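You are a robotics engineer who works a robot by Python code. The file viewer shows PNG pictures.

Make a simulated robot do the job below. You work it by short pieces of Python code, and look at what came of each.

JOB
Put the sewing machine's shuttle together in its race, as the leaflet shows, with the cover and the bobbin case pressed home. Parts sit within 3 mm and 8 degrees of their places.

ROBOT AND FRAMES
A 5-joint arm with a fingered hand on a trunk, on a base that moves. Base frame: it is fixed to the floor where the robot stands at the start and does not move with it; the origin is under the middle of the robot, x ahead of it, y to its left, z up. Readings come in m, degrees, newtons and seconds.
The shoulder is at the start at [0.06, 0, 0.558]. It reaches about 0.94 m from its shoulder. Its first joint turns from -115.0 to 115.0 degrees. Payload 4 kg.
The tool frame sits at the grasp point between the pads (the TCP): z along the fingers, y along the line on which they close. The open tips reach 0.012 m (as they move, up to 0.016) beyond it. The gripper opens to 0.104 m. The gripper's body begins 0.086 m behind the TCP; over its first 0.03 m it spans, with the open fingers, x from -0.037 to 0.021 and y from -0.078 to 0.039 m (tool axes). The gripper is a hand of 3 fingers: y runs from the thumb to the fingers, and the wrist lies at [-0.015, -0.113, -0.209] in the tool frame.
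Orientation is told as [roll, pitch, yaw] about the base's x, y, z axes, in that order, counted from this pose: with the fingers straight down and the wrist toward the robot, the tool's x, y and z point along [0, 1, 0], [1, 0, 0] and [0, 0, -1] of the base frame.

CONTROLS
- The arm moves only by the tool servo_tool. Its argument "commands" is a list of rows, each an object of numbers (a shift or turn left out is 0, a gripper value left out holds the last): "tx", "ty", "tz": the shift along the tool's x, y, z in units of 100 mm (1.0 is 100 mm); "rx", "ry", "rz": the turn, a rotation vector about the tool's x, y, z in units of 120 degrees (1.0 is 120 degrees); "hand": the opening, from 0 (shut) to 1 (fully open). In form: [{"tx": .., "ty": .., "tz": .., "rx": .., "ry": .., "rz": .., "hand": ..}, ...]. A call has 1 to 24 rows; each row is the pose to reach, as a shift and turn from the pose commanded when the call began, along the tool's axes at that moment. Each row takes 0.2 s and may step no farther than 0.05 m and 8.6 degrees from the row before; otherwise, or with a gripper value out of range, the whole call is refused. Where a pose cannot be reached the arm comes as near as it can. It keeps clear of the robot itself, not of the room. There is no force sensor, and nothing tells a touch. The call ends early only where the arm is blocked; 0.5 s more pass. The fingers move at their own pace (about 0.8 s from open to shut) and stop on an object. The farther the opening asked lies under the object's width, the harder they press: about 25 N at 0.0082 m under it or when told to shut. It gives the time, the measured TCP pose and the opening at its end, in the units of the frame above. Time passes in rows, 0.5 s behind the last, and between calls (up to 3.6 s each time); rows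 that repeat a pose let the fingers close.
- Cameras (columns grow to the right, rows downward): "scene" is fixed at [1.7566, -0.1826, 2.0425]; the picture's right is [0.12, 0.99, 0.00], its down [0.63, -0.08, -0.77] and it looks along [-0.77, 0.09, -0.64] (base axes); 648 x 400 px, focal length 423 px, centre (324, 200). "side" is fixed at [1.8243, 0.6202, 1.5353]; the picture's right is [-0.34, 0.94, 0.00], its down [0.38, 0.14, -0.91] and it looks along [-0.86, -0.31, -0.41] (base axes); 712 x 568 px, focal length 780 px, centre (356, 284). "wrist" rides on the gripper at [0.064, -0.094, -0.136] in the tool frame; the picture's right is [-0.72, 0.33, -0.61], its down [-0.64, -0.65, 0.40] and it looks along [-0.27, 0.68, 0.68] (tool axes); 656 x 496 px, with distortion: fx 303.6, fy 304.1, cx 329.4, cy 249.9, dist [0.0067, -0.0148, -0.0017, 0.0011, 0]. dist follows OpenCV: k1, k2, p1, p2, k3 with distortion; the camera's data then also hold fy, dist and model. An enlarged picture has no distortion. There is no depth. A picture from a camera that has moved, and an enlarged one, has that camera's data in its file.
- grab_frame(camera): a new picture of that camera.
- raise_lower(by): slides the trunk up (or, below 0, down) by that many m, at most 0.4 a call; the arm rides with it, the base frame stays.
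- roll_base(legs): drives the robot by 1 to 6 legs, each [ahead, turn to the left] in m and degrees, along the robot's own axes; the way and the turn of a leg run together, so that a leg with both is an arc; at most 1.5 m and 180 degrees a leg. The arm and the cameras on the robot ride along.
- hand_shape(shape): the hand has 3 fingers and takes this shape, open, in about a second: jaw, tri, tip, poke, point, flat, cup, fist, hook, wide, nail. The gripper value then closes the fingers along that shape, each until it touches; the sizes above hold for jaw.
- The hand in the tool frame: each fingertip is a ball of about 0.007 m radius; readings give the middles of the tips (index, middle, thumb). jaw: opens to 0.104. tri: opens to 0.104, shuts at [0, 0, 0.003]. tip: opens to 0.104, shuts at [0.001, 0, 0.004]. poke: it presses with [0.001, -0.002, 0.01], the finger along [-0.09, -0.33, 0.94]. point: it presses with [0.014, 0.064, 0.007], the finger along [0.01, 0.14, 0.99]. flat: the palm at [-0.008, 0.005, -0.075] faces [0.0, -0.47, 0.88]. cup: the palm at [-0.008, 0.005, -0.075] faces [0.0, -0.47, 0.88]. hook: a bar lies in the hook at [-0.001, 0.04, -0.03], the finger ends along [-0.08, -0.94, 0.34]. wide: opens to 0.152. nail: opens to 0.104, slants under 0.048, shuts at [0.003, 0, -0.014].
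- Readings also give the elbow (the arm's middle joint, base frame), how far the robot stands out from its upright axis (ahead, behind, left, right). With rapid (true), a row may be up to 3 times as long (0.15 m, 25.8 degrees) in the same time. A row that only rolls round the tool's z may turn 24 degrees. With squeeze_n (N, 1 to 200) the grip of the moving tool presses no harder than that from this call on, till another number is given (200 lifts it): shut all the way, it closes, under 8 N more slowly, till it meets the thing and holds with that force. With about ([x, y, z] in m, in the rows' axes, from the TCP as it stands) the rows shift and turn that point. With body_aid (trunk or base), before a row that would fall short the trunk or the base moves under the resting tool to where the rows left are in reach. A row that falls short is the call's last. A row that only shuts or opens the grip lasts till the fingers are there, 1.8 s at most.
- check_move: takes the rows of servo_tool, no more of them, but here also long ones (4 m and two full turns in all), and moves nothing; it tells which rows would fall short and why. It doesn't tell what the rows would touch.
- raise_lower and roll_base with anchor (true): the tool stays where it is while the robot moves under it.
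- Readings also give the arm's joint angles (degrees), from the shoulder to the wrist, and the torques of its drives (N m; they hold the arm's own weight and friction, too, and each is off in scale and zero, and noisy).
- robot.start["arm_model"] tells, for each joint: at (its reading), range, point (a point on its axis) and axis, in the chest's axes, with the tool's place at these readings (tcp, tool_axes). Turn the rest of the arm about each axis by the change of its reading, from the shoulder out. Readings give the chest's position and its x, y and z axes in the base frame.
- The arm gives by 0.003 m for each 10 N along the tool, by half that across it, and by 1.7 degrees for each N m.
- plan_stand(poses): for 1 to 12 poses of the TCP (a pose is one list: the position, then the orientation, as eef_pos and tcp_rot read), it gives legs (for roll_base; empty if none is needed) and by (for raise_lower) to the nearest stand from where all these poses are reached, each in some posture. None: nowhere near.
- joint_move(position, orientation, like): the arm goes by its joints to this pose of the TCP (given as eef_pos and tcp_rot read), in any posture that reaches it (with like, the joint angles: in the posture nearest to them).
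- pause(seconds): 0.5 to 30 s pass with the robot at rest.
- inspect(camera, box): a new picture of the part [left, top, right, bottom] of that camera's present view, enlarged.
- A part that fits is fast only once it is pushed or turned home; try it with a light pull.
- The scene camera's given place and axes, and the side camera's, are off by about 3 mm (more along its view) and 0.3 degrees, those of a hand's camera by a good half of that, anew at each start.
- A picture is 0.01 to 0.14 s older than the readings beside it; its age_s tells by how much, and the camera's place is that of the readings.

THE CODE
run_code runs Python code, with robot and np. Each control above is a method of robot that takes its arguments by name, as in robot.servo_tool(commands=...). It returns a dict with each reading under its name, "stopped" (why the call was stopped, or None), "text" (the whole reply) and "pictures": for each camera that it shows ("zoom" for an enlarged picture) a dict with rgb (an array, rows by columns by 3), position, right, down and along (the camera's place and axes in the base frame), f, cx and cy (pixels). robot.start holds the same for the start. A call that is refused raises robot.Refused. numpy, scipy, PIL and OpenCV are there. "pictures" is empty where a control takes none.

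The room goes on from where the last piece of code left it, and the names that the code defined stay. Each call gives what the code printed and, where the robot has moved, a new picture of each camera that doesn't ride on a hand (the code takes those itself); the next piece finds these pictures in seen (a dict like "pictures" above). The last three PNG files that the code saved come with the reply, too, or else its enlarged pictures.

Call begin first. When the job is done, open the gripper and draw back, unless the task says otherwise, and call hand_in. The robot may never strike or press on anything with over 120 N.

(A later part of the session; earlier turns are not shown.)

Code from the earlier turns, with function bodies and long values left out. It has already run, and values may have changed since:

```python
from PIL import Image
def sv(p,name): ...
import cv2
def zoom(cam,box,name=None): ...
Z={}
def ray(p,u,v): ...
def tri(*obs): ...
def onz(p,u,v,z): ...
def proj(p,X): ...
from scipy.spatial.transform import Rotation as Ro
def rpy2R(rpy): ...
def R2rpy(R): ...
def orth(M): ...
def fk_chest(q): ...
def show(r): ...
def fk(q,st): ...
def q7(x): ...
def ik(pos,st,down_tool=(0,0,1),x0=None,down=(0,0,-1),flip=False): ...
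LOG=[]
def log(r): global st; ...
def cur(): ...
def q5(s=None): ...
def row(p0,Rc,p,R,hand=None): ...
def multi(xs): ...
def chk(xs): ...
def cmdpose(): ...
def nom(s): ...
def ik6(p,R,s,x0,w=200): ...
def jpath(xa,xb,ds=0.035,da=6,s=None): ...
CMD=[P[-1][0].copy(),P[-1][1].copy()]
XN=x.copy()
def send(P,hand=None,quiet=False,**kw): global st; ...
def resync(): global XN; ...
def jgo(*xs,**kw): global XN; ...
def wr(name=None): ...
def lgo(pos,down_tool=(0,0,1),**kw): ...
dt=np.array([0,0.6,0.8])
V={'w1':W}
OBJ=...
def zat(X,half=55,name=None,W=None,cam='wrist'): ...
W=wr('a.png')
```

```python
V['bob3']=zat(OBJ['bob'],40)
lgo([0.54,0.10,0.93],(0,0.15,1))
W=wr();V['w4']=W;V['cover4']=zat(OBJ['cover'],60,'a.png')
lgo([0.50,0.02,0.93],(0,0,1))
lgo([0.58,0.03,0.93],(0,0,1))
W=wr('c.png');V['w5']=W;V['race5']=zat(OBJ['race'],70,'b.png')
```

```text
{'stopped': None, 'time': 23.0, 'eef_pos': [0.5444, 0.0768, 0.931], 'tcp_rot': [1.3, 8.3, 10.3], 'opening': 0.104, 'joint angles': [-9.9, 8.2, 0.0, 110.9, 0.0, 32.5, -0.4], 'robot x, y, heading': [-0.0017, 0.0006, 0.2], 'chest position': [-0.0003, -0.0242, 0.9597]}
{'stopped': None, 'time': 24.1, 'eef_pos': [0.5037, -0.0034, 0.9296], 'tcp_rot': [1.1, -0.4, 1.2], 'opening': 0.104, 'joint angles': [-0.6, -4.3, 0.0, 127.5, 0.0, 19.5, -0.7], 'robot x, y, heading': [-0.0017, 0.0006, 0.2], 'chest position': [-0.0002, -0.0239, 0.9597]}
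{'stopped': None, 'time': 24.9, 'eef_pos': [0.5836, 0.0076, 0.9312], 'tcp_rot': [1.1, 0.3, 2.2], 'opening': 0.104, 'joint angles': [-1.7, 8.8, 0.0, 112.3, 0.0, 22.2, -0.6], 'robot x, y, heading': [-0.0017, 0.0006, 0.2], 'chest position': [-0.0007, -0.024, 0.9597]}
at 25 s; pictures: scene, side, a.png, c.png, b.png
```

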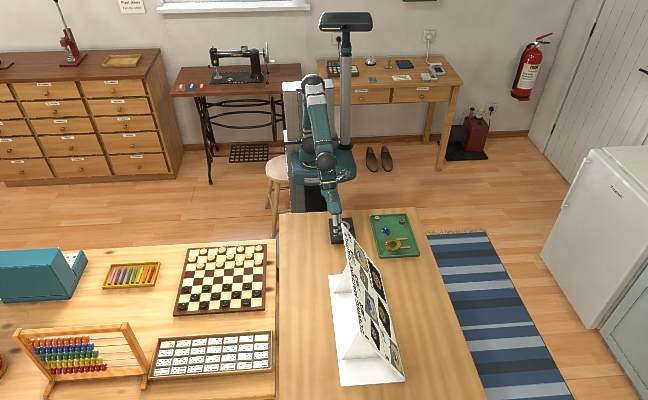

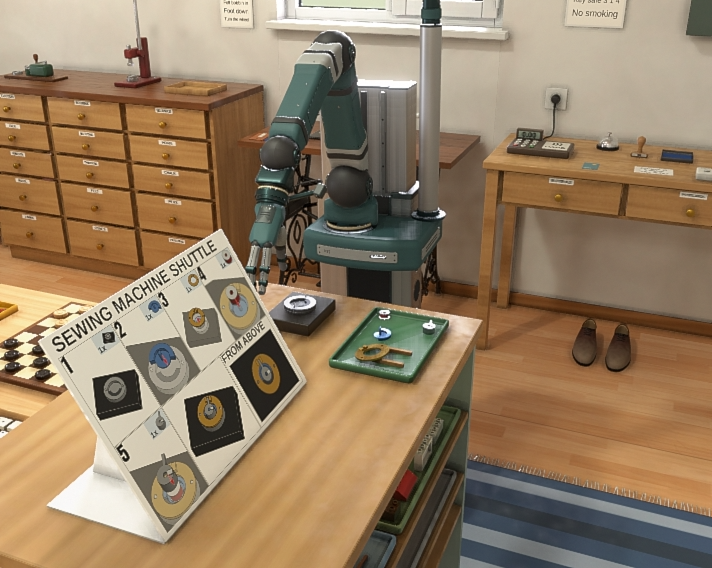

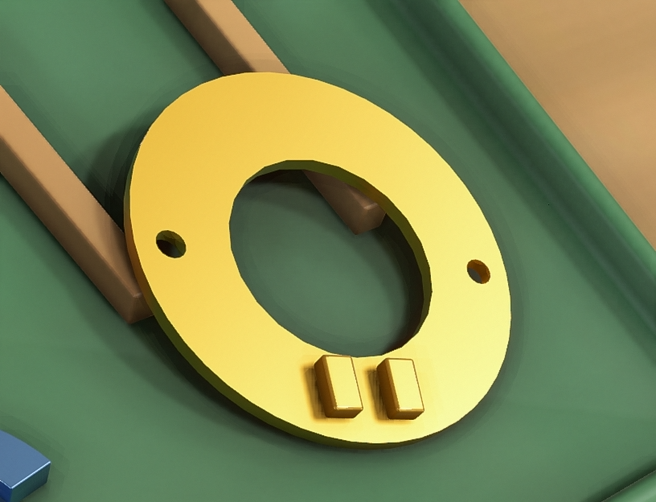

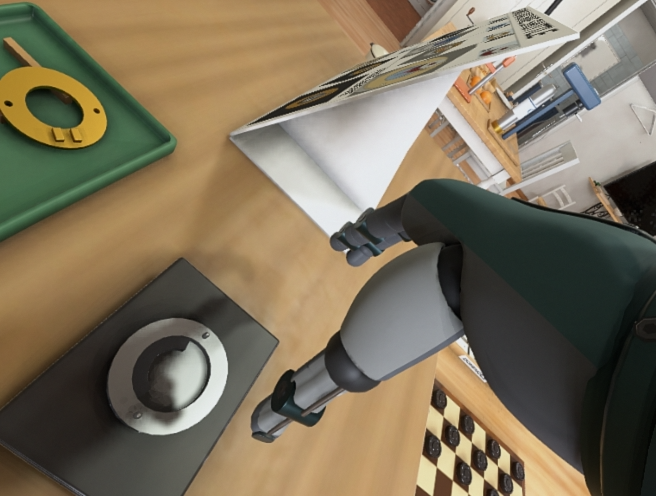

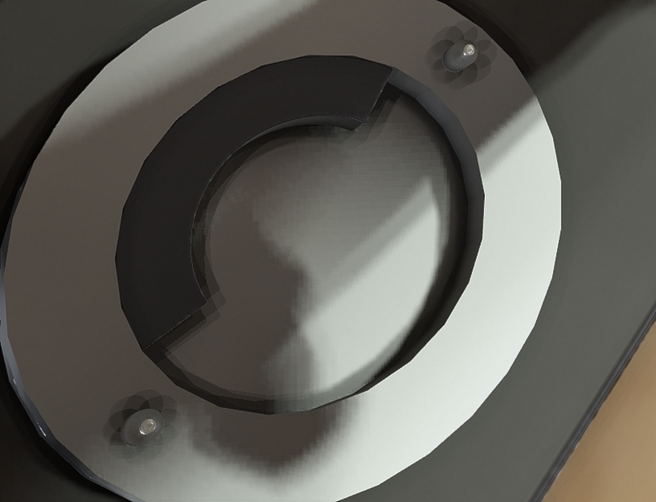

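```python
def T(name,*obs):
    x,e=tri(*[(V[k] if k in V else Z[k],u,v) for k,u,v in obs]);print(name,x,e);return x
pa=T('pinA tip',('race3',455,93),('race5',469,49))
pb=T('pinB tip',('race3',211,357),('race5',148,427))
da=T('drvA',('race3',398,97),('race5',391,67));db=T('drvB',('race3',218,294),('race5',147,350))
da2=T('drvAi',('race3',376,140),('race5',362,121));db2=T('drvBi',('race3',255,266),('race5',204,300))
print((pa+pb)/2,np.linalg.norm(pa-pb),np.degrees(np.arctan2(*(pa-pb)[1::-1])),np.degrees(np.arctan2(*(da-db)[1::-1])))
hs=T('stud tip',('hook2',352,235),('hook3',319,187))
h1=T('hook e1',('hook2',514,87),('hook3',485,92));h2=T('hook e2',('hook2',246,361),('hook3',326,404))
h3=T('hook e1i',('hook2',460,128),('hook3',447,141));h4=T('hook e2i',('hook2',288,306),('hook3',344,343))
print(np.linalg.norm(h1-hs),np.degrees(np.arctan2(*(h1-h2)[1::-1])))
c1=T('cov h1',('cover2',175,239),('cover4',171,244));c2=T('cov h2',('cover2',505,213),('cover4',478,271))
l1=T('lug1',('cover2',309,407),('cover4',335,408));l2=T('lug2',('cover2',403,397),('cover4',424,410))
print(np.linalg.norm(c1-c2),(c1+c2)/2)
ca=T('case',('case1',372,195),('case2',384,209));ch=T('horn',('case1',139,304),('case2',170,346));print(np.degrees(np.arctan2(*(ch-ca)[1::-1])),np.linalg.norm(ch-ca))
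sv(V['bob2'],'a.png');sv(V['bob3'],'b.png')
```

```text
pinA tip [0.5588 0.041  0.8639] [0.4, 0.4]
pinB tip [0.5054 0.0435 0.8628] [0.4, 0.4]
drvA [0.5529 0.0471 0.858 ] [0.6, 0.6]
drvB [0.5122 0.0484 0.8554] [0.4, 0.4]
drvAi [0.5455 0.0454 0.8568] [0.6, 0.6]
drvBi [0.5191 0.047  0.857 ] [0.5, 0.5]
[0.5321 0.0423 0.8634] 0.05347125754265639 -2.6781236322389708 -1.8522188667830541
stud tip [0.5526 0.217  0.8454] [0.4, 0.4]
hook e1 [0.573  0.2199 0.8322] [0.3, 0.3]
hook e2 [0.5334 0.2089 0.8323] [0.4, 0.4]
hook e1i [0.5657 0.219  0.8323] [0.4, 0.4]
hook e2i [0.5402 0.2118 0.8325] [0.3, 0.3]
0.024430358168169783 15.493506373055208
cov h1 [0.6098 0.2396 0.8386] [0.0, 0.0]
cov h2 [0.6569 0.2163 0.8342] [0.1, 0.1]
lug1 [0.614  0.2063 0.8361] [0.1, 0.1]
lug2 [0.6276 0.1995 0.8352] [0.0, 0.0]
0.052698266064084925 [0.6334 0.2279 0.8364]
case [0.5058 0.3024 0.8398] [1.1, 1.1]
horn [0.4803 0.3    0.8384] [1.1, 1.1]
-174.600729188193 0.025673791855914906
at 25 s; pictures: a.png, b.png
```

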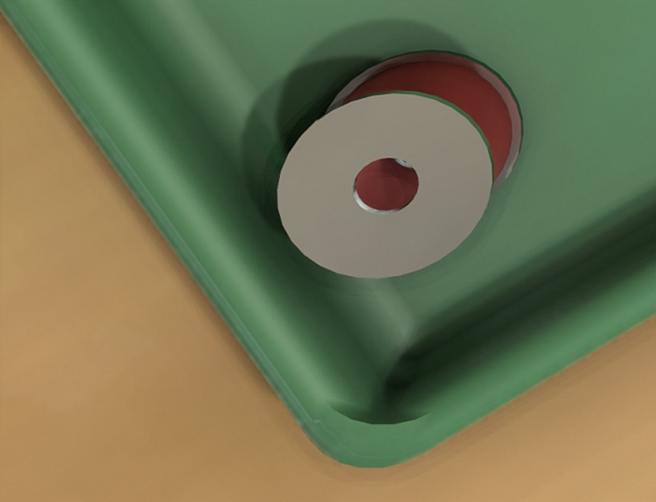

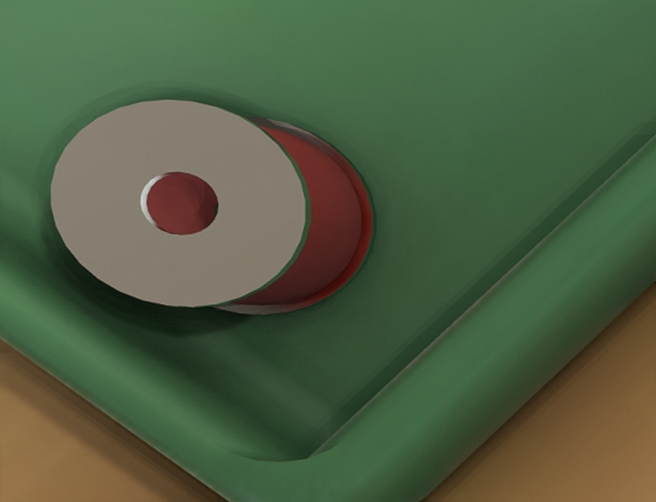

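```python
lgo([0.52,0.12,1.0])
def hand(v,n=1,**kw):
    return send([(CMD[0].copy(),CMD[1].copy(),v)]*n,quiet=True,**kw)
ims=[]
for sh in ['tri','tip','nail']:
    st=robot.hand_shape(shape=sh);print(sh,st['opening'],st['fingertips'])
    for v in (0.65,0.25,0.1,0.05,0):
        hand(v,2);print('  ',v,st['opening'],st['fingertips'])
        if v==0.1:
            a=zoom('wrist',[250,220,410,380])['rgb'];b=zat(np.array(st['eef_pos'])+[0,0,0.02],35,cam='side')['rgb']
            ims.append(np.vstack([cv2.resize(a,(450,450)),cv2.resize(b,(450,359))]))
Image.fromarray(np.hstack(ims)).save('a.png')
```

```text
!! stopped in row 3: the arm was blocked; the commanded pose is now the measured one ['stopped in row 3: the arm was blocked; the commanded pose is now the measured one']
resync [0.5201 0.1174 1.0001] [ 0.1036 -0.098  12.3954] [-12.1567  -3.3091 114.294   31.9156   0.024 ] 0.37497404376070875
{'stopped': 'stopped in row 3: the arm was blocked; the commanded pose is now the measured one', 'time': 26.5, 'eef_pos': [0.5258, 0.0952, 1.001], 'tcp_rot': [0.9, 0.0, 13.2], 'opening': 0.104, 'joint angles': [-12.6, -2.2, 0.0, 113.4, 0.0, 32.1, -0.7], 'robot x, y, heading': [-0.0017, 0.0006, 0.2], 'chest position': [-0.0004, -0.0239, 0.9597]}
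tri 0.102 [[0.0075, 0.0585, 0.0034], [-0.0092, 0.0588, 0.0038], [-0.0006, -0.0596, 0.0023]]
   0.65 0.0677 [[0.0079, 0.0395, 0.0042], [-0.0086, 0.0412, 0.0037], [0.0004, -0.0407, 0.0028]]
   0.25 0.0255 [[0.0089, 0.0192, 0.0034], [-0.009, 0.019, 0.0043], [-0.0007, -0.0205, 0.0028]]
   0.1 0.0111 [[0.0094, 0.0112, 0.0021], [-0.0093, 0.0116, 0.0031], [0.0004, -0.0112, 0.0018]]
   0.05 0.0061 [[0.0092, 0.0099, 0.0037], [-0.009, 0.01, 0.0044], [0.0, -0.0103, 0.003]]
   0 0.0 [[0.0101, 0.0032, 0.0034], [-0.0082, 0.0022, 0.0031], [0.0009, -0.0013, 0.001]]
tip 0.0928 [[0.0019, 0.0557, 0.0037], [-0.0097, -0.005, -0.0455], [-0.0007, -0.0531, 0.0036]]
   0.65 0.0674 [[-0.0001, 0.0411, 0.0038], [-0.0087, -0.0049, -0.0471], [-0.0008, -0.0424, 0.0029]]
   0.25 0.0233 [[-0.0004, 0.0172, 0.0037], [-0.0087, -0.0049, -0.0471], [-0.0003, -0.0189, 0.0022]]
   0.1 0.0122 [[0.0004, 0.0122, 0.0043], [-0.0095, -0.0035, -0.0474], [-0.0001, -0.0125, 0.0017]]
   0.05 0.0045 [[0.0012, 0.0082, 0.004], [-0.0104, -0.0045, -0.0481], [-0.0008, -0.0092, 0.0028]]
   0 0.0 [[0.0022, 0.002, 0.0035], [-0.0089, -0.0028, -0.052], [-0.0037, -0.0044, 0.0013]]
nail 0.095 [[-0.0001, 0.0533, 0.004], [-0.0088, -0.0031, -0.0472], [-0.0004, -0.0532, 0.0036]]
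   0.65 0.0688 [[-0.0003, 0.041, 0.0014], [-0.0088, -0.0031, -0.0472], [0.0002, -0.0413, -0.0002]]
   0.25 0.0262 [[0.0022, 0.0197, -0.0138], [-0.0091, -0.0043, -0.047], [0.0023, -0.0205, -0.0151]]
   0.1 0.0109 [[0.0038, 0.0119, -0.0138], [-0.0091, -0.0043, -0.047], [0.0025, -0.0133, -0.0151]]
   0.05 0.0043 [[0.0035, 0.009, -0.0148], [-0.0091, -0.0043, -0.047], [0.0027, -0.0102, -0.0151]]
   0 0.0001 [[0.0035, 0.0041, -0.0142], [-0.0085, -0.0043, -0.052], [0.0015, -0.006, -0.0151]]
at 49 s; pictures: scene, side, a.png
```

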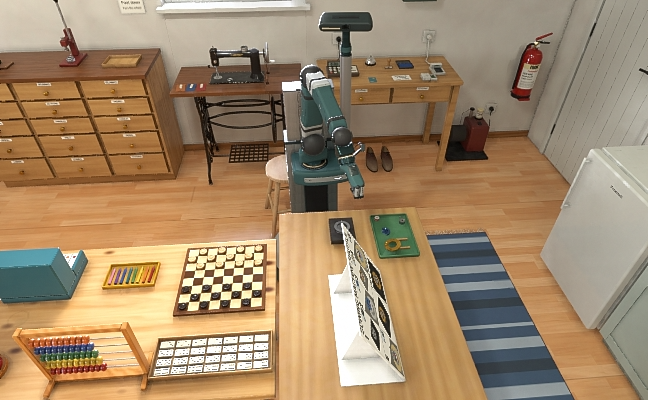

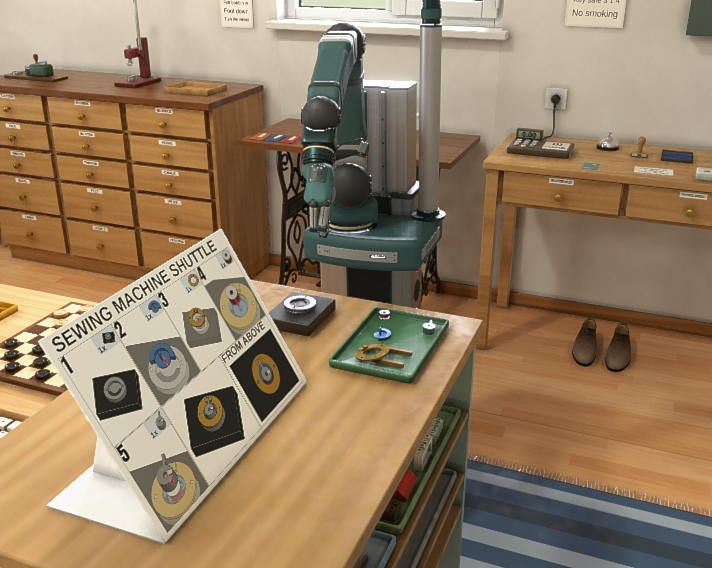

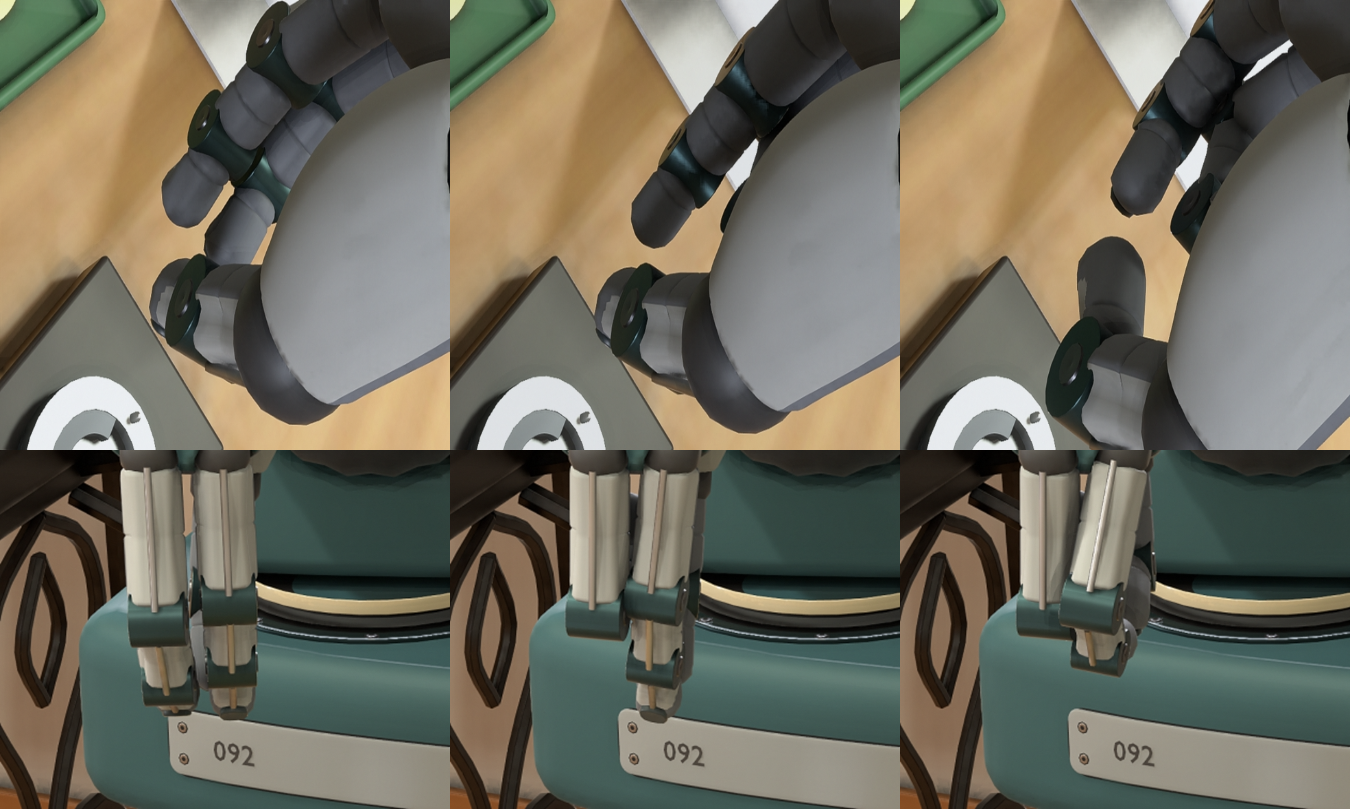

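```python
st=robot.hand_shape(shape='tip')
def base(legs,**kw):
    global st
    st=robot.roll_base(legs=legs,**kw);LOG.append(st);show(st);print(st['chest axes'],[l for l in st['text'].split('\n') if 'bump' in l or 'stands' in l])
base([[0.03,0]])
base([[0,45]])
```

```text
{'stopped': None, 'time': 51.2, 'eef_pos': [0.556, 0.0952, 0.9999], 'tcp_rot': [0.9, 0.0, 13.2], 'opening': 0.0982, 'joint angles': [-12.6, -2.2, 0.0, 113.4, 0.0, 32.2, -0.7], 'robot x, y, heading': [0.0302, -0.0009, -0.0], 'chest position': [0.0298, -0.0235, 0.9595]}
[[1.0, 0.0001, 0.0002], [-0.0001, 0.9997, 0.0246], [-0.0002, -0.0246, 0.9997]] ['stands out: [0.592, 0.286, 0.326, 0.33]']
{'stopped': None, 'time': 53.8, 'eef_pos': [0.3117, 0.4526, 0.9996], 'tcp_rot': [-0.3, 0.2, 57.6], 'opening': 0.0982, 'joint angles': [-12.5, -0.2, 0.0, 111.9, 0.0, 32.2, -0.1], 'robot x, y, heading': [0.03, 0.0007, 44.9], 'chest position': [0.0194, -0.0087, 0.96]}
[[0.7077, 0.7064, 0.0151], [-0.7064, 0.7078, 0.0001], [-0.0106, -0.0108, 0.9999]] ['stands out: [0.586, 0.29, 0.326, 0.326]']
at 54 s; pictures: scene, side
```

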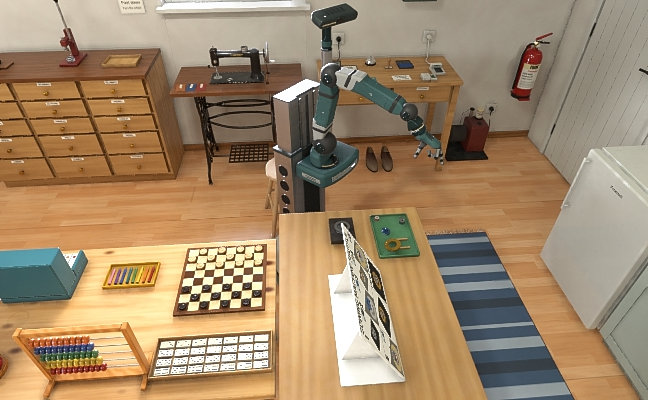

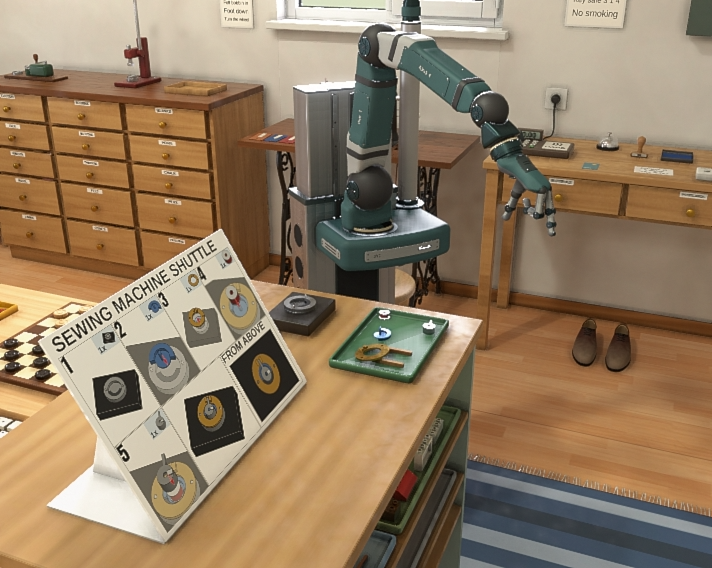

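```python
base([[0,45],[0.24,0]])
base([[0,-90]])
```

```text
{'stopped': None, 'time': 58.1, 'eef_pos': [-0.0983, 0.7641, 1.0047], 'tcp_rot': [-0.1, 0.0, 103.4], 'opening': 0.0982, 'joint angles': [-12.6, -3.3, 0.0, 113.9, 0.0, 32.5, -0.2], 'robot x, y, heading': [0.0265, 0.2416, 90.8], 'chest position': [0.026, 0.243, 0.9625]}
[[-0.0118, 0.9999, 0.0001], [-0.9999, -0.0118, -0.0003], [-0.0003, -0.0001, 1.0]] ['stands out: [0.588, 0.286, 0.326, 0.326]']
{'stopped': None, 'time': 62.3, 'eef_pos': [0.5485, 0.3565, 1.0098], 'tcp_rot': [-0.1, 0.2, 12.1], 'opening': 0.0982, 'joint angles': [-12.6, -3.6, 0.0, 113.4, 0.0, 33.4, -0.2], 'robot x, y, heading': [0.0299, 0.2424, -0.7], 'chest position': [0.0278, 0.2442, 0.9626]}
[[0.9999, -0.0123, -0.0002], [0.0123, 0.9999, -0.0001], [0.0002, 0.0001, 1.0]] ['stands out: [0.587, 0.286, 0.326, 0.326]']
at 62 s; pictures: scene, side
```

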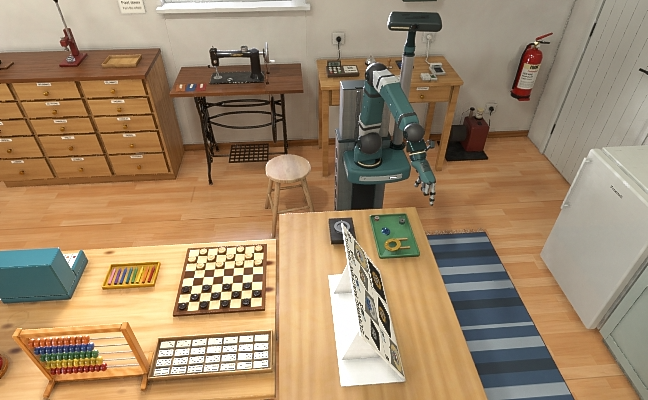

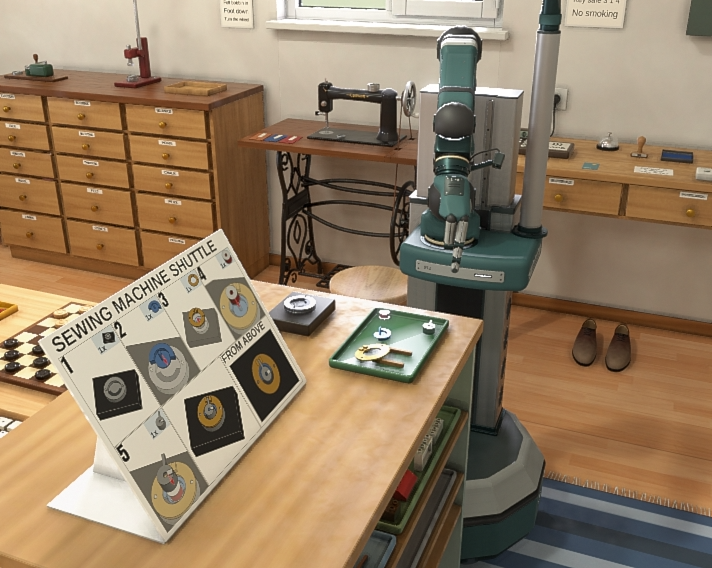

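```python
def nom(s): return s
st=robot.raise_lower(by=0.08);show(st)
resync()
def settle(t=0.5):
    global st
    st=robot.pause(seconds=t);LOG.append(st);return st
def err():
    p,R=cur();return (p-CMD[0])*1000,np.degrees(Ro.from_matrix(R@CMD[1].T).as_rotvec())
for pos,d in [([0.55,0.22,0.95],(0,0,1)),([0.55,0.22,0.90],(0,0,1)),([0.551,0.221,0.90],(0,0,1)),([0.552,0.222,0.90],(0,0,1))]:
    lgo(pos,d,quiet=True);print(pos,*err());settle(1);print('   ',*err());settle(1);print('   ',*err(),fk(st['joint angles'],st)[0]-cur()[0])
W=wr('a.png')
```

```text
{'stopped': None, 'time': 63.9, 'eef_pos': [0.549, 0.3562, 1.0952], 'tcp_rot': [-0.2, 0.3, 12.1], 'opening': 0.0982, 'joint angles': [-12.5, -3.7, 0.0, 112.9, 0.0, 34.1, -0.3], 'robot x, y, heading': [0.0299, 0.2424, -0.6], 'chest position': [0.0263, 0.2443, 1.0442]}
resync [0.5477 0.3549 1.0901] [-0.1206  0.1295 12.0633] [-12.3928  -3.7006 113.6585  33.1689  -0.3214] 0.3247052614803241
[0.55, 0.22, 0.95] [-1.9 -0.8  1.2] [-0.0833  0.2075  0.1944]
    [-1.8 -0.8  1.5] [-0.0833  0.2075  0.1944]
    [-1.8 -0.8  1.5] [-0.0833  0.2075  0.1944] [ 0.0001 -0.0006  0.0007]
[0.55, 0.22, 0.9] [-1.4  0.   3.6] [0.0162 0.1993 0.2808]
    [-1.1 -0.2  3.6] [-0.0835  0.2074  0.2809]
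    [-1.1 -0.2  3.6] [-0.0835  0.2074  0.2809] [-0.0009  0.0005  0.0001]
[0.551, 0.221, 0.9] [-0.5  1.3  2.2] [0.0159 0.1994 0.1477]
    [-0.5  1.3  2.2] [0.0159 0.1994 0.1477]
    [-0.5  1.3  2.2] [0.0159 0.1994 0.1477] [-0.0012 -0.0012  0.0005]
[0.552, 0.222, 0.9] [-0.5 -0.5  1.9] [0.0157 0.1994 0.0152]
    [-0.6 -0.4  1.9] [0.0157 0.1994 0.0152]
    [-0.6 -0.4  1.9] [0.0157 0.1994 0.0152] [-0.0009  0.0002  0.0005]
at 76 s; pictures: scene, side, a.png
```

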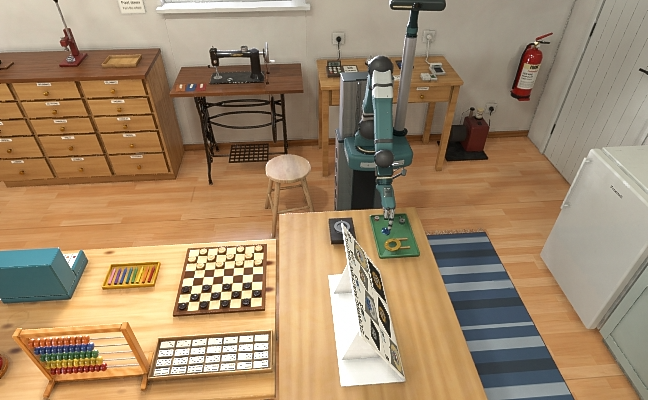

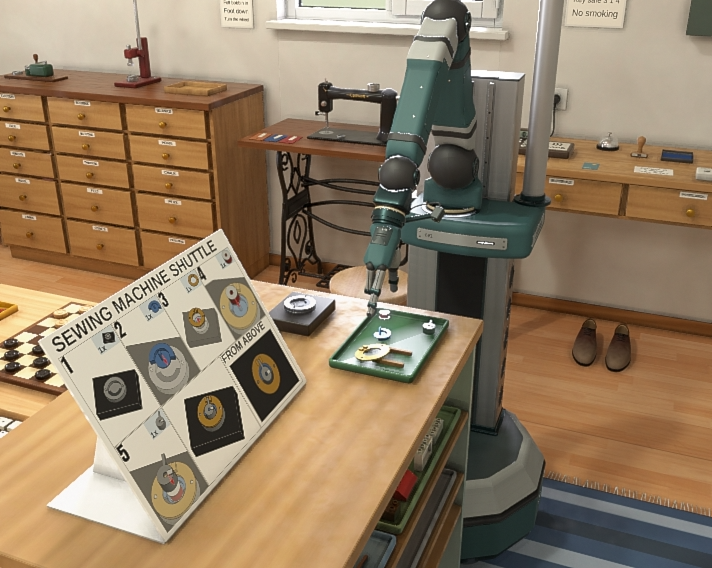

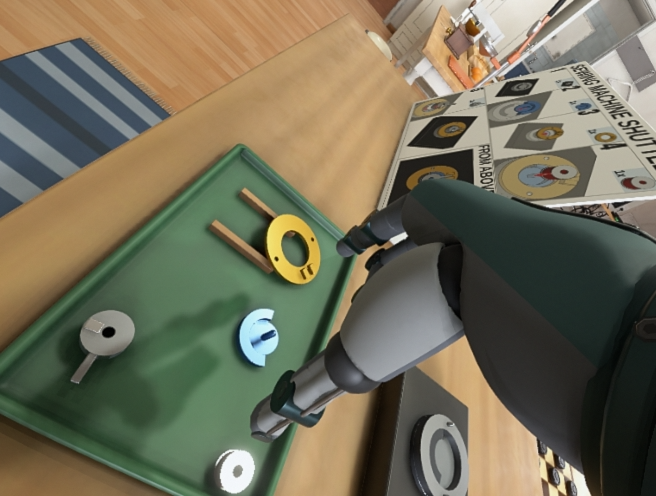

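```python
OBJ=dict(race=[0.5321,0.0423,0.857],bob=[0.473,0.201,0.838],case=[0.5058,0.3024,0.840],hook=[0.5526,0.217,0.832],cover=[0.6334,0.2279,0.8364])
RAD=dict(race=0.036,bob=0.014,case=0.028,hook=0.024,cover=0.036)
HP=np.array([(334,245),(348,222),(405,192),(420,177),(460,177),(656,232),(656,496),(583,474),(500,404),(465,344),(380,386),(330,404),(310,428),(285,429),(265,447),(246,420),(272,378),(322,348),(337,318),(364,270),(342,262)],np.int32)
def zobj(W,X,rad,name=None):
    X=np.array(X,float);a=np.linspace(0,2*np.pi,16)
    pts=proj(W,X+rad*np.c_[np.cos(a),np.sin(a),0*a]);lo=pts.min(0)-3;hi=pts.max(0)+3
    H,Wd=W['rgb'].shape[:2];c=(lo+hi)/2;hw=max((hi[0]-lo[0])/2,(hi[1]-lo[1])/2*Wd/H,40);hh=hw*H/Wd
    c=np.clip(c,[hw,hh],[Wd-hw,H-hh])
    return zoom('wrist',[int(c[0]-hw),int(c[1]-hh),int(c[0]+hw),int(c[1]+hh)],name)
DS=[]
def snap(names=None):
    settle(0.6);W=wr();d=dict(W=W,pose=cur(),z={},st=st)
    for k in names or OBJ:
        X=np.array(OBJ[k]);
        if (X-W['position'])@W['along']<0.05: continue
        u,v=proj(W,X)
        if not names and (not(25<u<630 and 25<v<470) or cv2.pointPolygonTest(HP,(float(u),float(v)),True)>-15):continue
        d['z'][k]=zobj(W,X,RAD[k])
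    DS.append(d);p,R=d['pose'];print(len(DS)-1,list(d['z']),R.T@(W['position']-p),R.T@W['along']);return d
for pos,d in [([0.552,0.222,0.90],(0,0,1)),([0.62,0.18,0.90],(0,0,1)),([0.62,0.20,0.93],(0,0.6,0.8)),([0.62,0.20,0.93],(0.3,0.3,0.8)),([0.60,0.20,0.93],(-0.3,0.3,0.8)),([0.50,0.16,0.93],(0,0,1)),([0.55,0.08,0.94],(0,0.3,1)),([0.55,0.02,0.94],(0,0.6,0.8)),([0.53,0.04,0.92],(0,0,1)),([0.48,0.04,0.92],(0,-0.15,1)),([0.53,0.02,0.93],(0.3,0.2,1)),([0.53,0.02,0.93],(-0.3,0.2,1))]:
    if not lgo(pos,d,quiet=True):break
    snap()
Image.fromarray(np.vstack([np.hstack([cv2.resize(d['W']['rgb'],(328,248)) for d in DS[i:i+4]]) for i in (0,4,8)])).save('a.png')
```

```text
0 ['race', 'case', 'hook', 'cover'] [ 0.0651 -0.0947 -0.136 ] [-0.267   0.6839  0.6789]
1 ['hook', 'cover'] [ 0.0629 -0.0943 -0.1358] [-0.2698  0.6829  0.679 ]
2 ['race', 'bob', 'cover'] [ 0.0647 -0.0937 -0.1356] [-0.2688  0.6842  0.6779]
3 ['race', 'hook', 'cover'] [ 0.0622 -0.0939 -0.1346] [-0.2686  0.684   0.6782]
ik err 74.32521814672884 [  3.0862  31.5619  88.6912  73.3046 172.    ]
Traceback (most recent call last):
  File "code33", line 23, in <module>
    Image.fromarray(np.vstack([np.hstack([cv2.resize(d['W']['rgb'],(328,248)) for d in DS[i:i+4]]) for i in (0,4,8)])).save('a.png')
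                               ~~~~~~~~~^^^^^^^^^^^^^^^^^^^^^^^^^^^^^^^^^^^^^^^^^^^^^^^^^^^^^^^^^^
ValueError: need at least one array to concatenate
at 86 s; pictures: scene, side, 216_zoom.png, 217_zoom.png, 218_zoom.png
```

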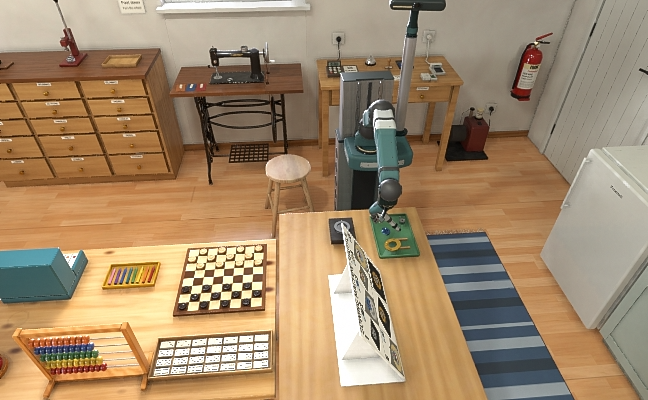

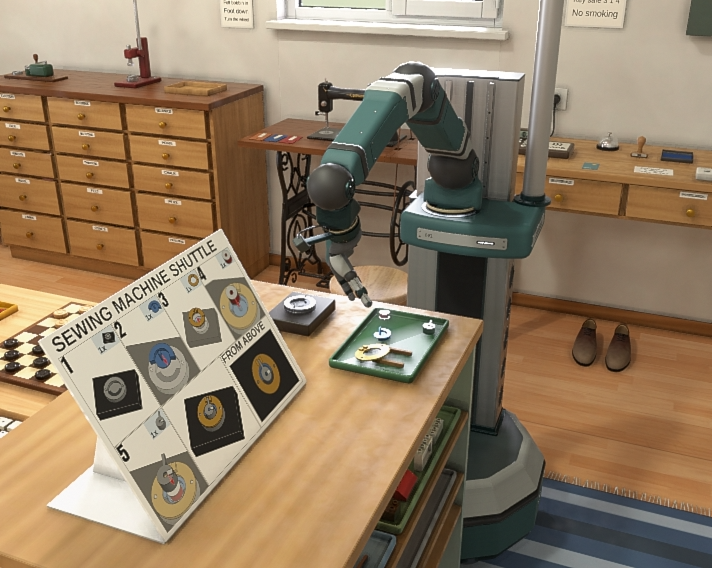

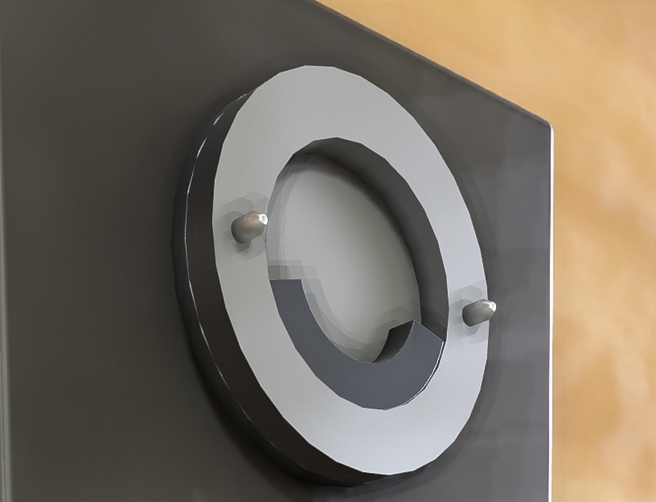

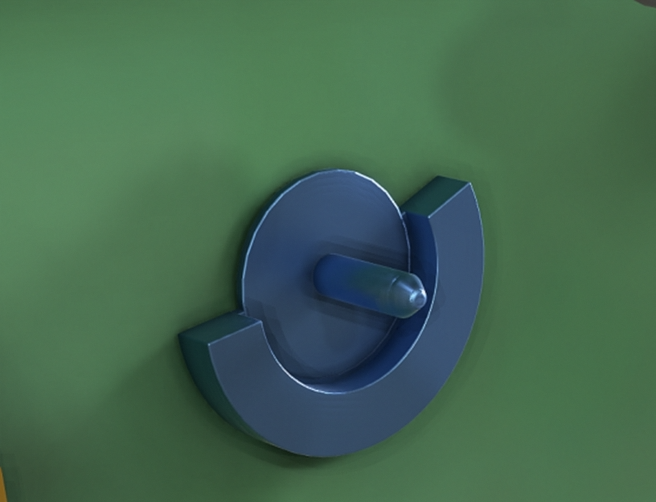

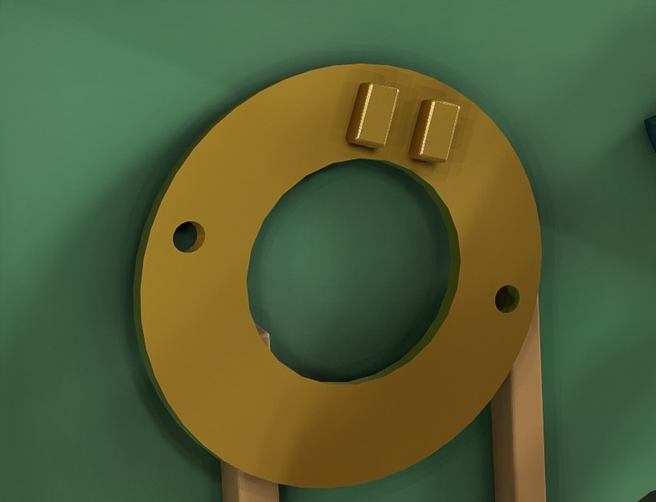

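```python
print(XN,st['joint angles'],st['eef_pos'])
def solve(pos,dt=(0,0,1),flip=0):
    x,R,e=ik(np.array(pos,float),st,dt,flip=flip)
    return x,R,e
def lgo(pos,dt=(0,0,1),flip=0,**kw):
    x,R,e=solve(pos,dt,flip)
    if e>0.5: print('ik err',e,x);return False
    if abs(x[4]-XN[4])>60 and not kw.pop('big',False): print('big roll',x,XN);return False
    kw.pop('big',None)
    return jgo(x,**kw)
# unroll with the roll axis vertical, a bit nearer to the robot
xa=solve([0.55,0.22,0.97],(0,0.59,0.8))[0];print(xa)
xb=xa.copy();xb[4]=XN[4];xa[4]=0
jgo(xb);jgo(xa)
for pos,d in [([0.60,0.20,0.93],(-0.2,0.1,0.8)),([0.50,0.16,0.93],(0,0,1)),([0.55,0.08,0.94],(0,0.3,1)),([0.55,0.02,0.94],(0,0.55,0.8)),([0.53,0.04,0.92],(0,0,1)),([0.48,0.04,0.92],(0,-0.15,1)),([0.53,0.02,0.93],(0.25,0.1,1)),([0.53,0.02,0.93],(-0.25,0.1,1))]:
    if not lgo(pos,d,quiet=True):break
    snap()
Image.fromarray(np.vstack([np.hstack([cv2.resize(d['W']['rgb'],(328,248)) for d in DS[i:i+4]]) for i in (0,4,8)])).save('a.png')
```

```text
[  5.9436  44.2523  68.7047  92.2247 128.8608] [6.0, 44.2, 0.0, 68.7, 0.0, 92.4, 128.9] [0.6201, 0.1987, 0.9302]
[ 4.167  23.0229 95.4574 60.9217  0.4155]
{'stopped': None, 'time': 87.4, 'eef_pos': [0.6196, 0.2157, 0.9704], 'tcp_rot': [0.6, 37.4, -133.2], 'opening': 0.0982, 'joint angles': [4.2, 22.9, 0.0, 95.6, 0.0, 60.8, 128.7], 'robot x, y, heading': [0.0299, 0.2424, -0.6], 'chest position': [0.0266, 0.2442, 1.0441]}
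{'stopped': None, 'time': 91.2, 'eef_pos': [0.5508, 0.2201, 0.9701], 'tcp_rot': [0.0, 36.2, -4.7], 'opening': 0.0982, 'joint angles': [4.1, 22.8, 0.0, 95.7, 0.0, 60.7, 0.0], 'robot x, y, heading': [0.0299, 0.2424, -0.6], 'chest position': [0.0263, 0.2442, 1.0441]}
4 ['race', 'cover'] [ 0.0621 -0.0946 -0.1357] [-0.2693  0.6841  0.6778]
5 ['bob', 'case', 'hook', 'cover'] [ 0.0636 -0.0932 -0.1352] [-0.2677  0.6834  0.6792]
6 ['bob', 'hook', 'cover'] [ 0.064  -0.095  -0.1351] [-0.2688  0.6839  0.6782]
7 ['race'] [ 0.0641 -0.0946 -0.1376] [-0.2682  0.6854  0.6769]
8 ['race'] [ 0.0634 -0.0941 -0.1353] [-0.2697  0.6843  0.6774]
9 ['race'] [ 0.0656 -0.0953 -0.1344] [-0.27    0.6839  0.6779]
10 ['race'] [ 0.0647 -0.0957 -0.1351] [-0.269   0.6827  0.6793]
11 ['race'] [ 0.0634 -0.0943 -0.1349] [-0.268   0.6849  0.6775]
at 107 s; pictures: scene, side, a.png
```

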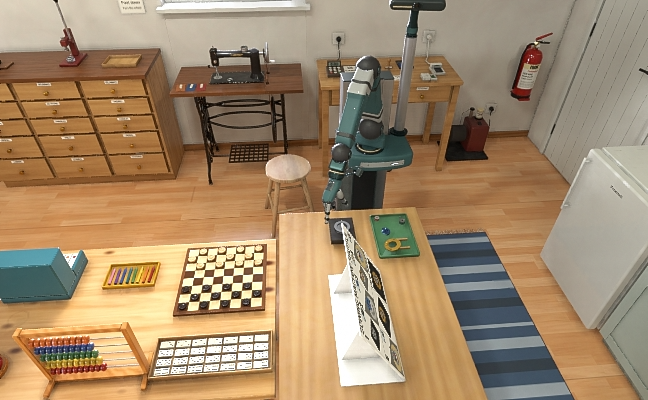

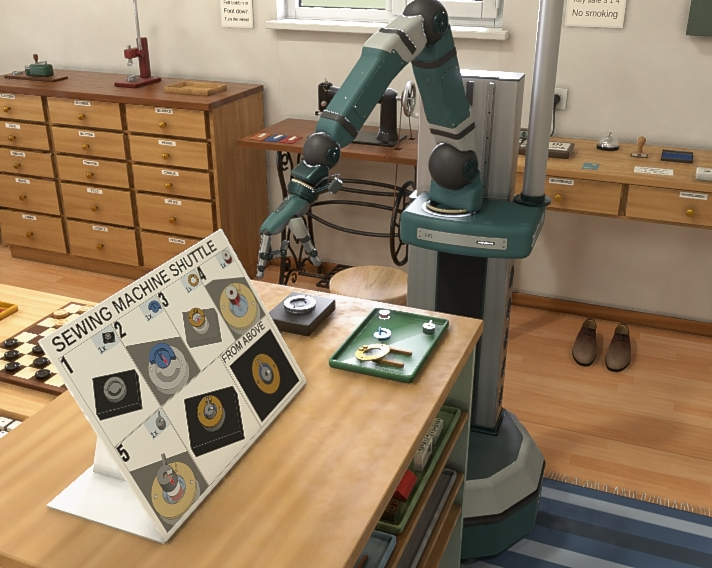

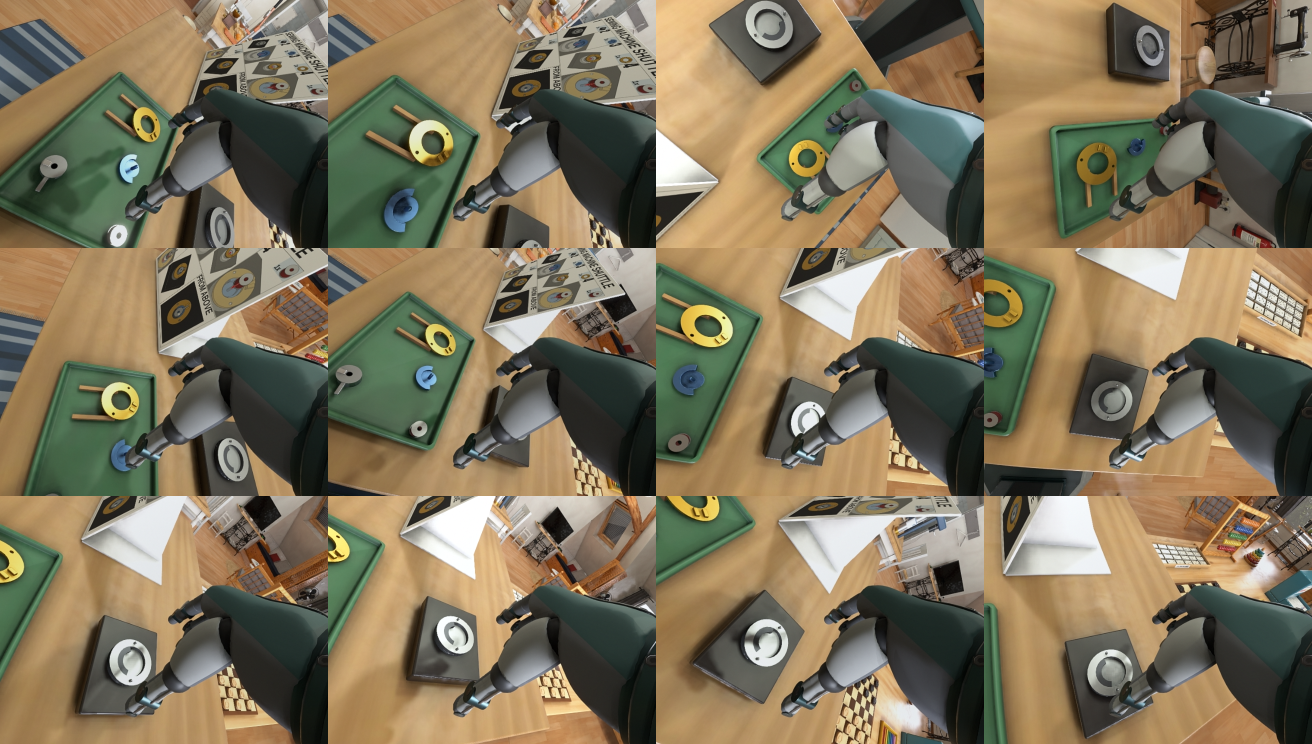

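```python
from scipy.ndimage import map_coordinates, gaussian_filter
from scipy.sparse import lil_matrix
def camR(p): return orth(np.array([p['right'],p['down'],p['along']]).T)
def withpose(p,pos,R):
    d=dict(p);d['position']=pos;d['right'],d['down'],d['along']=R[:,0],R[:,1],R[:,2];return d
def pert(pos,R,d):  # d: mm, deg in camera frame
    return pos+R@d[:3]/1000,R@Ro.from_rotvec(np.radians(d[3:])).as_matrix()
def lab(p):
    if '_lab' not in p:
        L=cv2.cvtColor(np.ascontiguousarray(p['rgb']).astype('uint8'),cv2.COLOR_RGB2LAB).astype('float32')
        p['_lab']=cv2.GaussianBlur(L,(0,0),0.9)
    return p['_lab']
def arc(r,z,a0=0,a1=360,n=48,c=(0,0)):
    a=np.radians(np.linspace(a0,a1,n,endpoint=(a1-a0)<360));
    return np.c_[c[0]+r*np.cos(a),c[1]+r*np.sin(a),z+0*a],np.c_[-np.sin(a),np.cos(a),0*a]
def seg(a,b,n=6):
    a,b=np.array(a,float),np.array(b,float);t=np.linspace(.15,.85,n)[:,None]
    return a+(b-a)*t,np.tile((b-a)/np.linalg.norm(b-a),(n,1))
def pol(r,a,z): return [r*np.cos(np.radians(a)),r*np.sin(np.radians(a)),z]
def cat(*c): return np.vstack([x[0] for x in c]),np.vstack([x[1] for x in c])
# shapes in mm; x axis = rim / notch / horn direction (race: side where the hook goes)
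SH=dict(race=np.array([21.2,32.6,13.6,75.]),hook=np.array([20.5,13.,82.5]),cover=np.array([32.5,17.3,26.4,2.3]),bob=np.array([10.,2.9]),case=np.array([12.,3.,1.8,-1.3]))
def model(k,s=None):
    s=SH[k] if s is None else s
    if k=='race': return cat(arc(s[0],0),arc(s[1],0,n=60),arc(s[2],0,112,248,14),seg(pol(s[2],180-s[3],0),pol(s[0],180-s[3],0)),seg(pol(s[2],180+s[3],0),pol(s[0],180+s[3],0)))
    if k=='hook': return cat(arc(s[0],0,-78,78,36),arc(s[1],0,-76,76,24),seg(pol(s[1],s[2],0),pol(s[0],s[2],0),8),seg(pol(s[1],-s[2],0),pol(s[0],-s[2],0),8))
    if k=='cover': return cat(arc(s[0],0,n=60),arc(s[1],0,25,335,36),arc(s[3],0,n=12,c=(0,s[2])),arc(s[3],0,n=12,c=(0,-s[2])))
    if k=='bob': return cat(arc(s[0],0),arc(s[1],0,n=16))
    if k=='case': return cat(arc(s[0],0,15,345),arc(s[1],0,n=16),seg([13,s[2],s[3]],[26,s[2],s[3]],8),seg([13,-s[2],s[3]],[26,-s[2],s[3]],8))
def objT(o): # o: x,y,z (mm), tilt x, tilt y, yaw (deg)
    return o[:3]/1000,Ro.from_rotvec(np.radians([o[3],o[4],0])).as_matrix()@Ro.from_euler('z',o[5],degrees=True).as_matrix()
def world(k,o,s=None):
    P,Tn=model(k,s);t,R=objT(o);return P/1000@R.T+t,Tn@R.T
def pn(p,P,Tn):
    a=proj(p,P);b=proj(p,P+Tn*1e-4);t=b-a;t/=np.linalg.norm(t,axis=1)[:,None];return a,np.c_[t[:,1],-t[:,0]]
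def profile(p,a,n,ds):
    L=lab(p);q=a[:,None,:]+n[:,None,:]*ds[None,:,None]
    v=np.stack([map_coordinates(L[...,c],[q[...,1]-0.5,q[...,0]-0.5],order=1,mode='nearest') for c in range(3)],-1)
    return np.linalg.norm(np.gradient(v,ds,axis=1),axis=-1)
def edges(p,a,n,rng,thr=1.2):
    ds=np.arange(-rng,rng+.01,.5);g=profile(p,a,n,ds);g=gaussian_filter(g,(0,1.5))
    pk=np.zeros_like(g,bool);pk[:,1:-1]=(g[:,1:-1]>=g[:,:-2])&(g[:,1:-1]>g[:,2:])
    sc=np.where(pk,np.sqrt(g)*np.exp(-.5*(ds/(rng*.7))**2),0);i=np.clip(sc.argmax(1),1,len(ds)-2);j=np.arange(len(a))
    y0,y1,y2=g[j,i-1],g[j,i],g[j,i+1];d=ds[i]+.5*np.clip(.5*(y0-y2)/(y0-2*y1+y2-1e-9),-1,1)
    H,Wd=p['rgb'].shape[:2];ok=(sc.max(1)>0)&(y1>thr)&(a[:,0]>4)&(a[:,0]<Wd-4)&(a[:,1]>4)&(a[:,1]<H-4)
    return a+n*d[:,None],ok
def bestshift(p,a,n,rng):
    L=lab(p);gx=np.gradient(L,axis=1);gy=np.gradient(L,axis=0);H,Wd=L.shape[:2]
    sh=np.array([(x,y) for x in range(-rng,rng+1) for y in range(-rng,rng+1)])
    q=np.round(a[None]+sh[:,None]-0.5).astype(int);ins=(q[...,0]>=0)&(q[...,0]<Wd)&(q[...,1]>=0)&(q[...,1]<H)
    x=np.clip(q[...,0],0,Wd-1);y=np.clip(q[...,1],0,H-1)
    g=np.linalg.norm(gx[y,x]*n[None,:,0,None]+gy[y,x]*n[None,:,1,None],axis=-1)
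    return sh[(np.sqrt(np.minimum(g,12))*ins).sum(1).argmax()]
def overlay(p,items,scale=1):
    im=np.ascontiguousarray(p['rgb']).astype('uint8').copy()
    if scale!=1: im=cv2.resize(im,None,fx=scale,fy=scale,interpolation=cv2.INTER_CUBIC)
    for a,col in items:
        for u,v in np.atleast_2d(a): cv2.circle(im,(int((u*scale-.5)*16),int((v*scale-.5)*16)),20,col,-1,cv2.LINE_AA,4)
    return im
OP=dict(race=np.array([532.1,42.3,857,0,0,-92.7]),hook=np.array([552.6,217,832.3,0,0,105.5]),cover=np.array([633.4,227.9,836.4,10.8,0,-116.3]),bob=np.array([473,201,838,0,0,0.]),case=np.array([505.8,302.4,840,0,0,185.4]))
T('bob',('bob1',358,184),('bob2',385,185),('bob3',179,203))
VW=[dict(W=d['W'],z=d['z']) for d in DS]
VW+=[dict(W=V['w1'],z=dict(case=V['case1'],bob=V['bob1'])),dict(W=V['w2'],z=dict(case=V['case2'],bob=V['bob2'],hook=V['hook2'],cover=V['cover2'])),dict(W=V['w3'],z=dict(race=V['race3'],hook=V['hook3'],bob=V['bob3'])),dict(W=V['w4'],z=dict(cover=V['cover4'])),dict(W=V['w5'],z=dict(race=V['race5']))]
ims=[]
for v in VW:
    for k,p in v['z'].items():
        a,n=pn(p,*world(k,OP[k]));s=bestshift(p,a,n,30);p['_sh']=s
        ims.append(cv2.resize(overlay(p,[(a,(255,0,0)),(a+s,(255,0,255))]),(262,200),interpolation=cv2.INTER_AREA))
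def sheet(ims,nc,name):
    ims=ims+[np.zeros_like(ims[0])]*(-len(ims)%nc)
    Image.fromarray(np.vstack([np.hstack(ims[i:i+nc]) for i in range(0,len(ims),nc)])).save(name)
sheet(ims,6,'a.png');print([p['_sh'].tolist() for v in VW for p in v['z'].values()])
```

```text
bob [0.4735 0.2012 0.8366] [0.8, 0.8, 0.2]
[[6, -1], [-13, -4], [-26, -12], [-14, -10], [-11, 7], [-3, 3], [10, 9], [2, 25], [10, 13], [15, 17], [6, 29], [3, 17], [10, 10], [-4, 10], [-6, -9], [3, 4], [-15, -4], [-7, -1], [-2, -7], [-17, 3], [-8, 3], [1, -3], [8, -3], [-7, -8], [-6, 5], [-3, 1], [1, -10], [3, -15], [4, 10], [6, -1], [-7, -1], [-1, 2], [0, 3], [-1, -3], [16, -3], [-1, 0], [-4, -3]]
at 107 s; pictures: a.png
```

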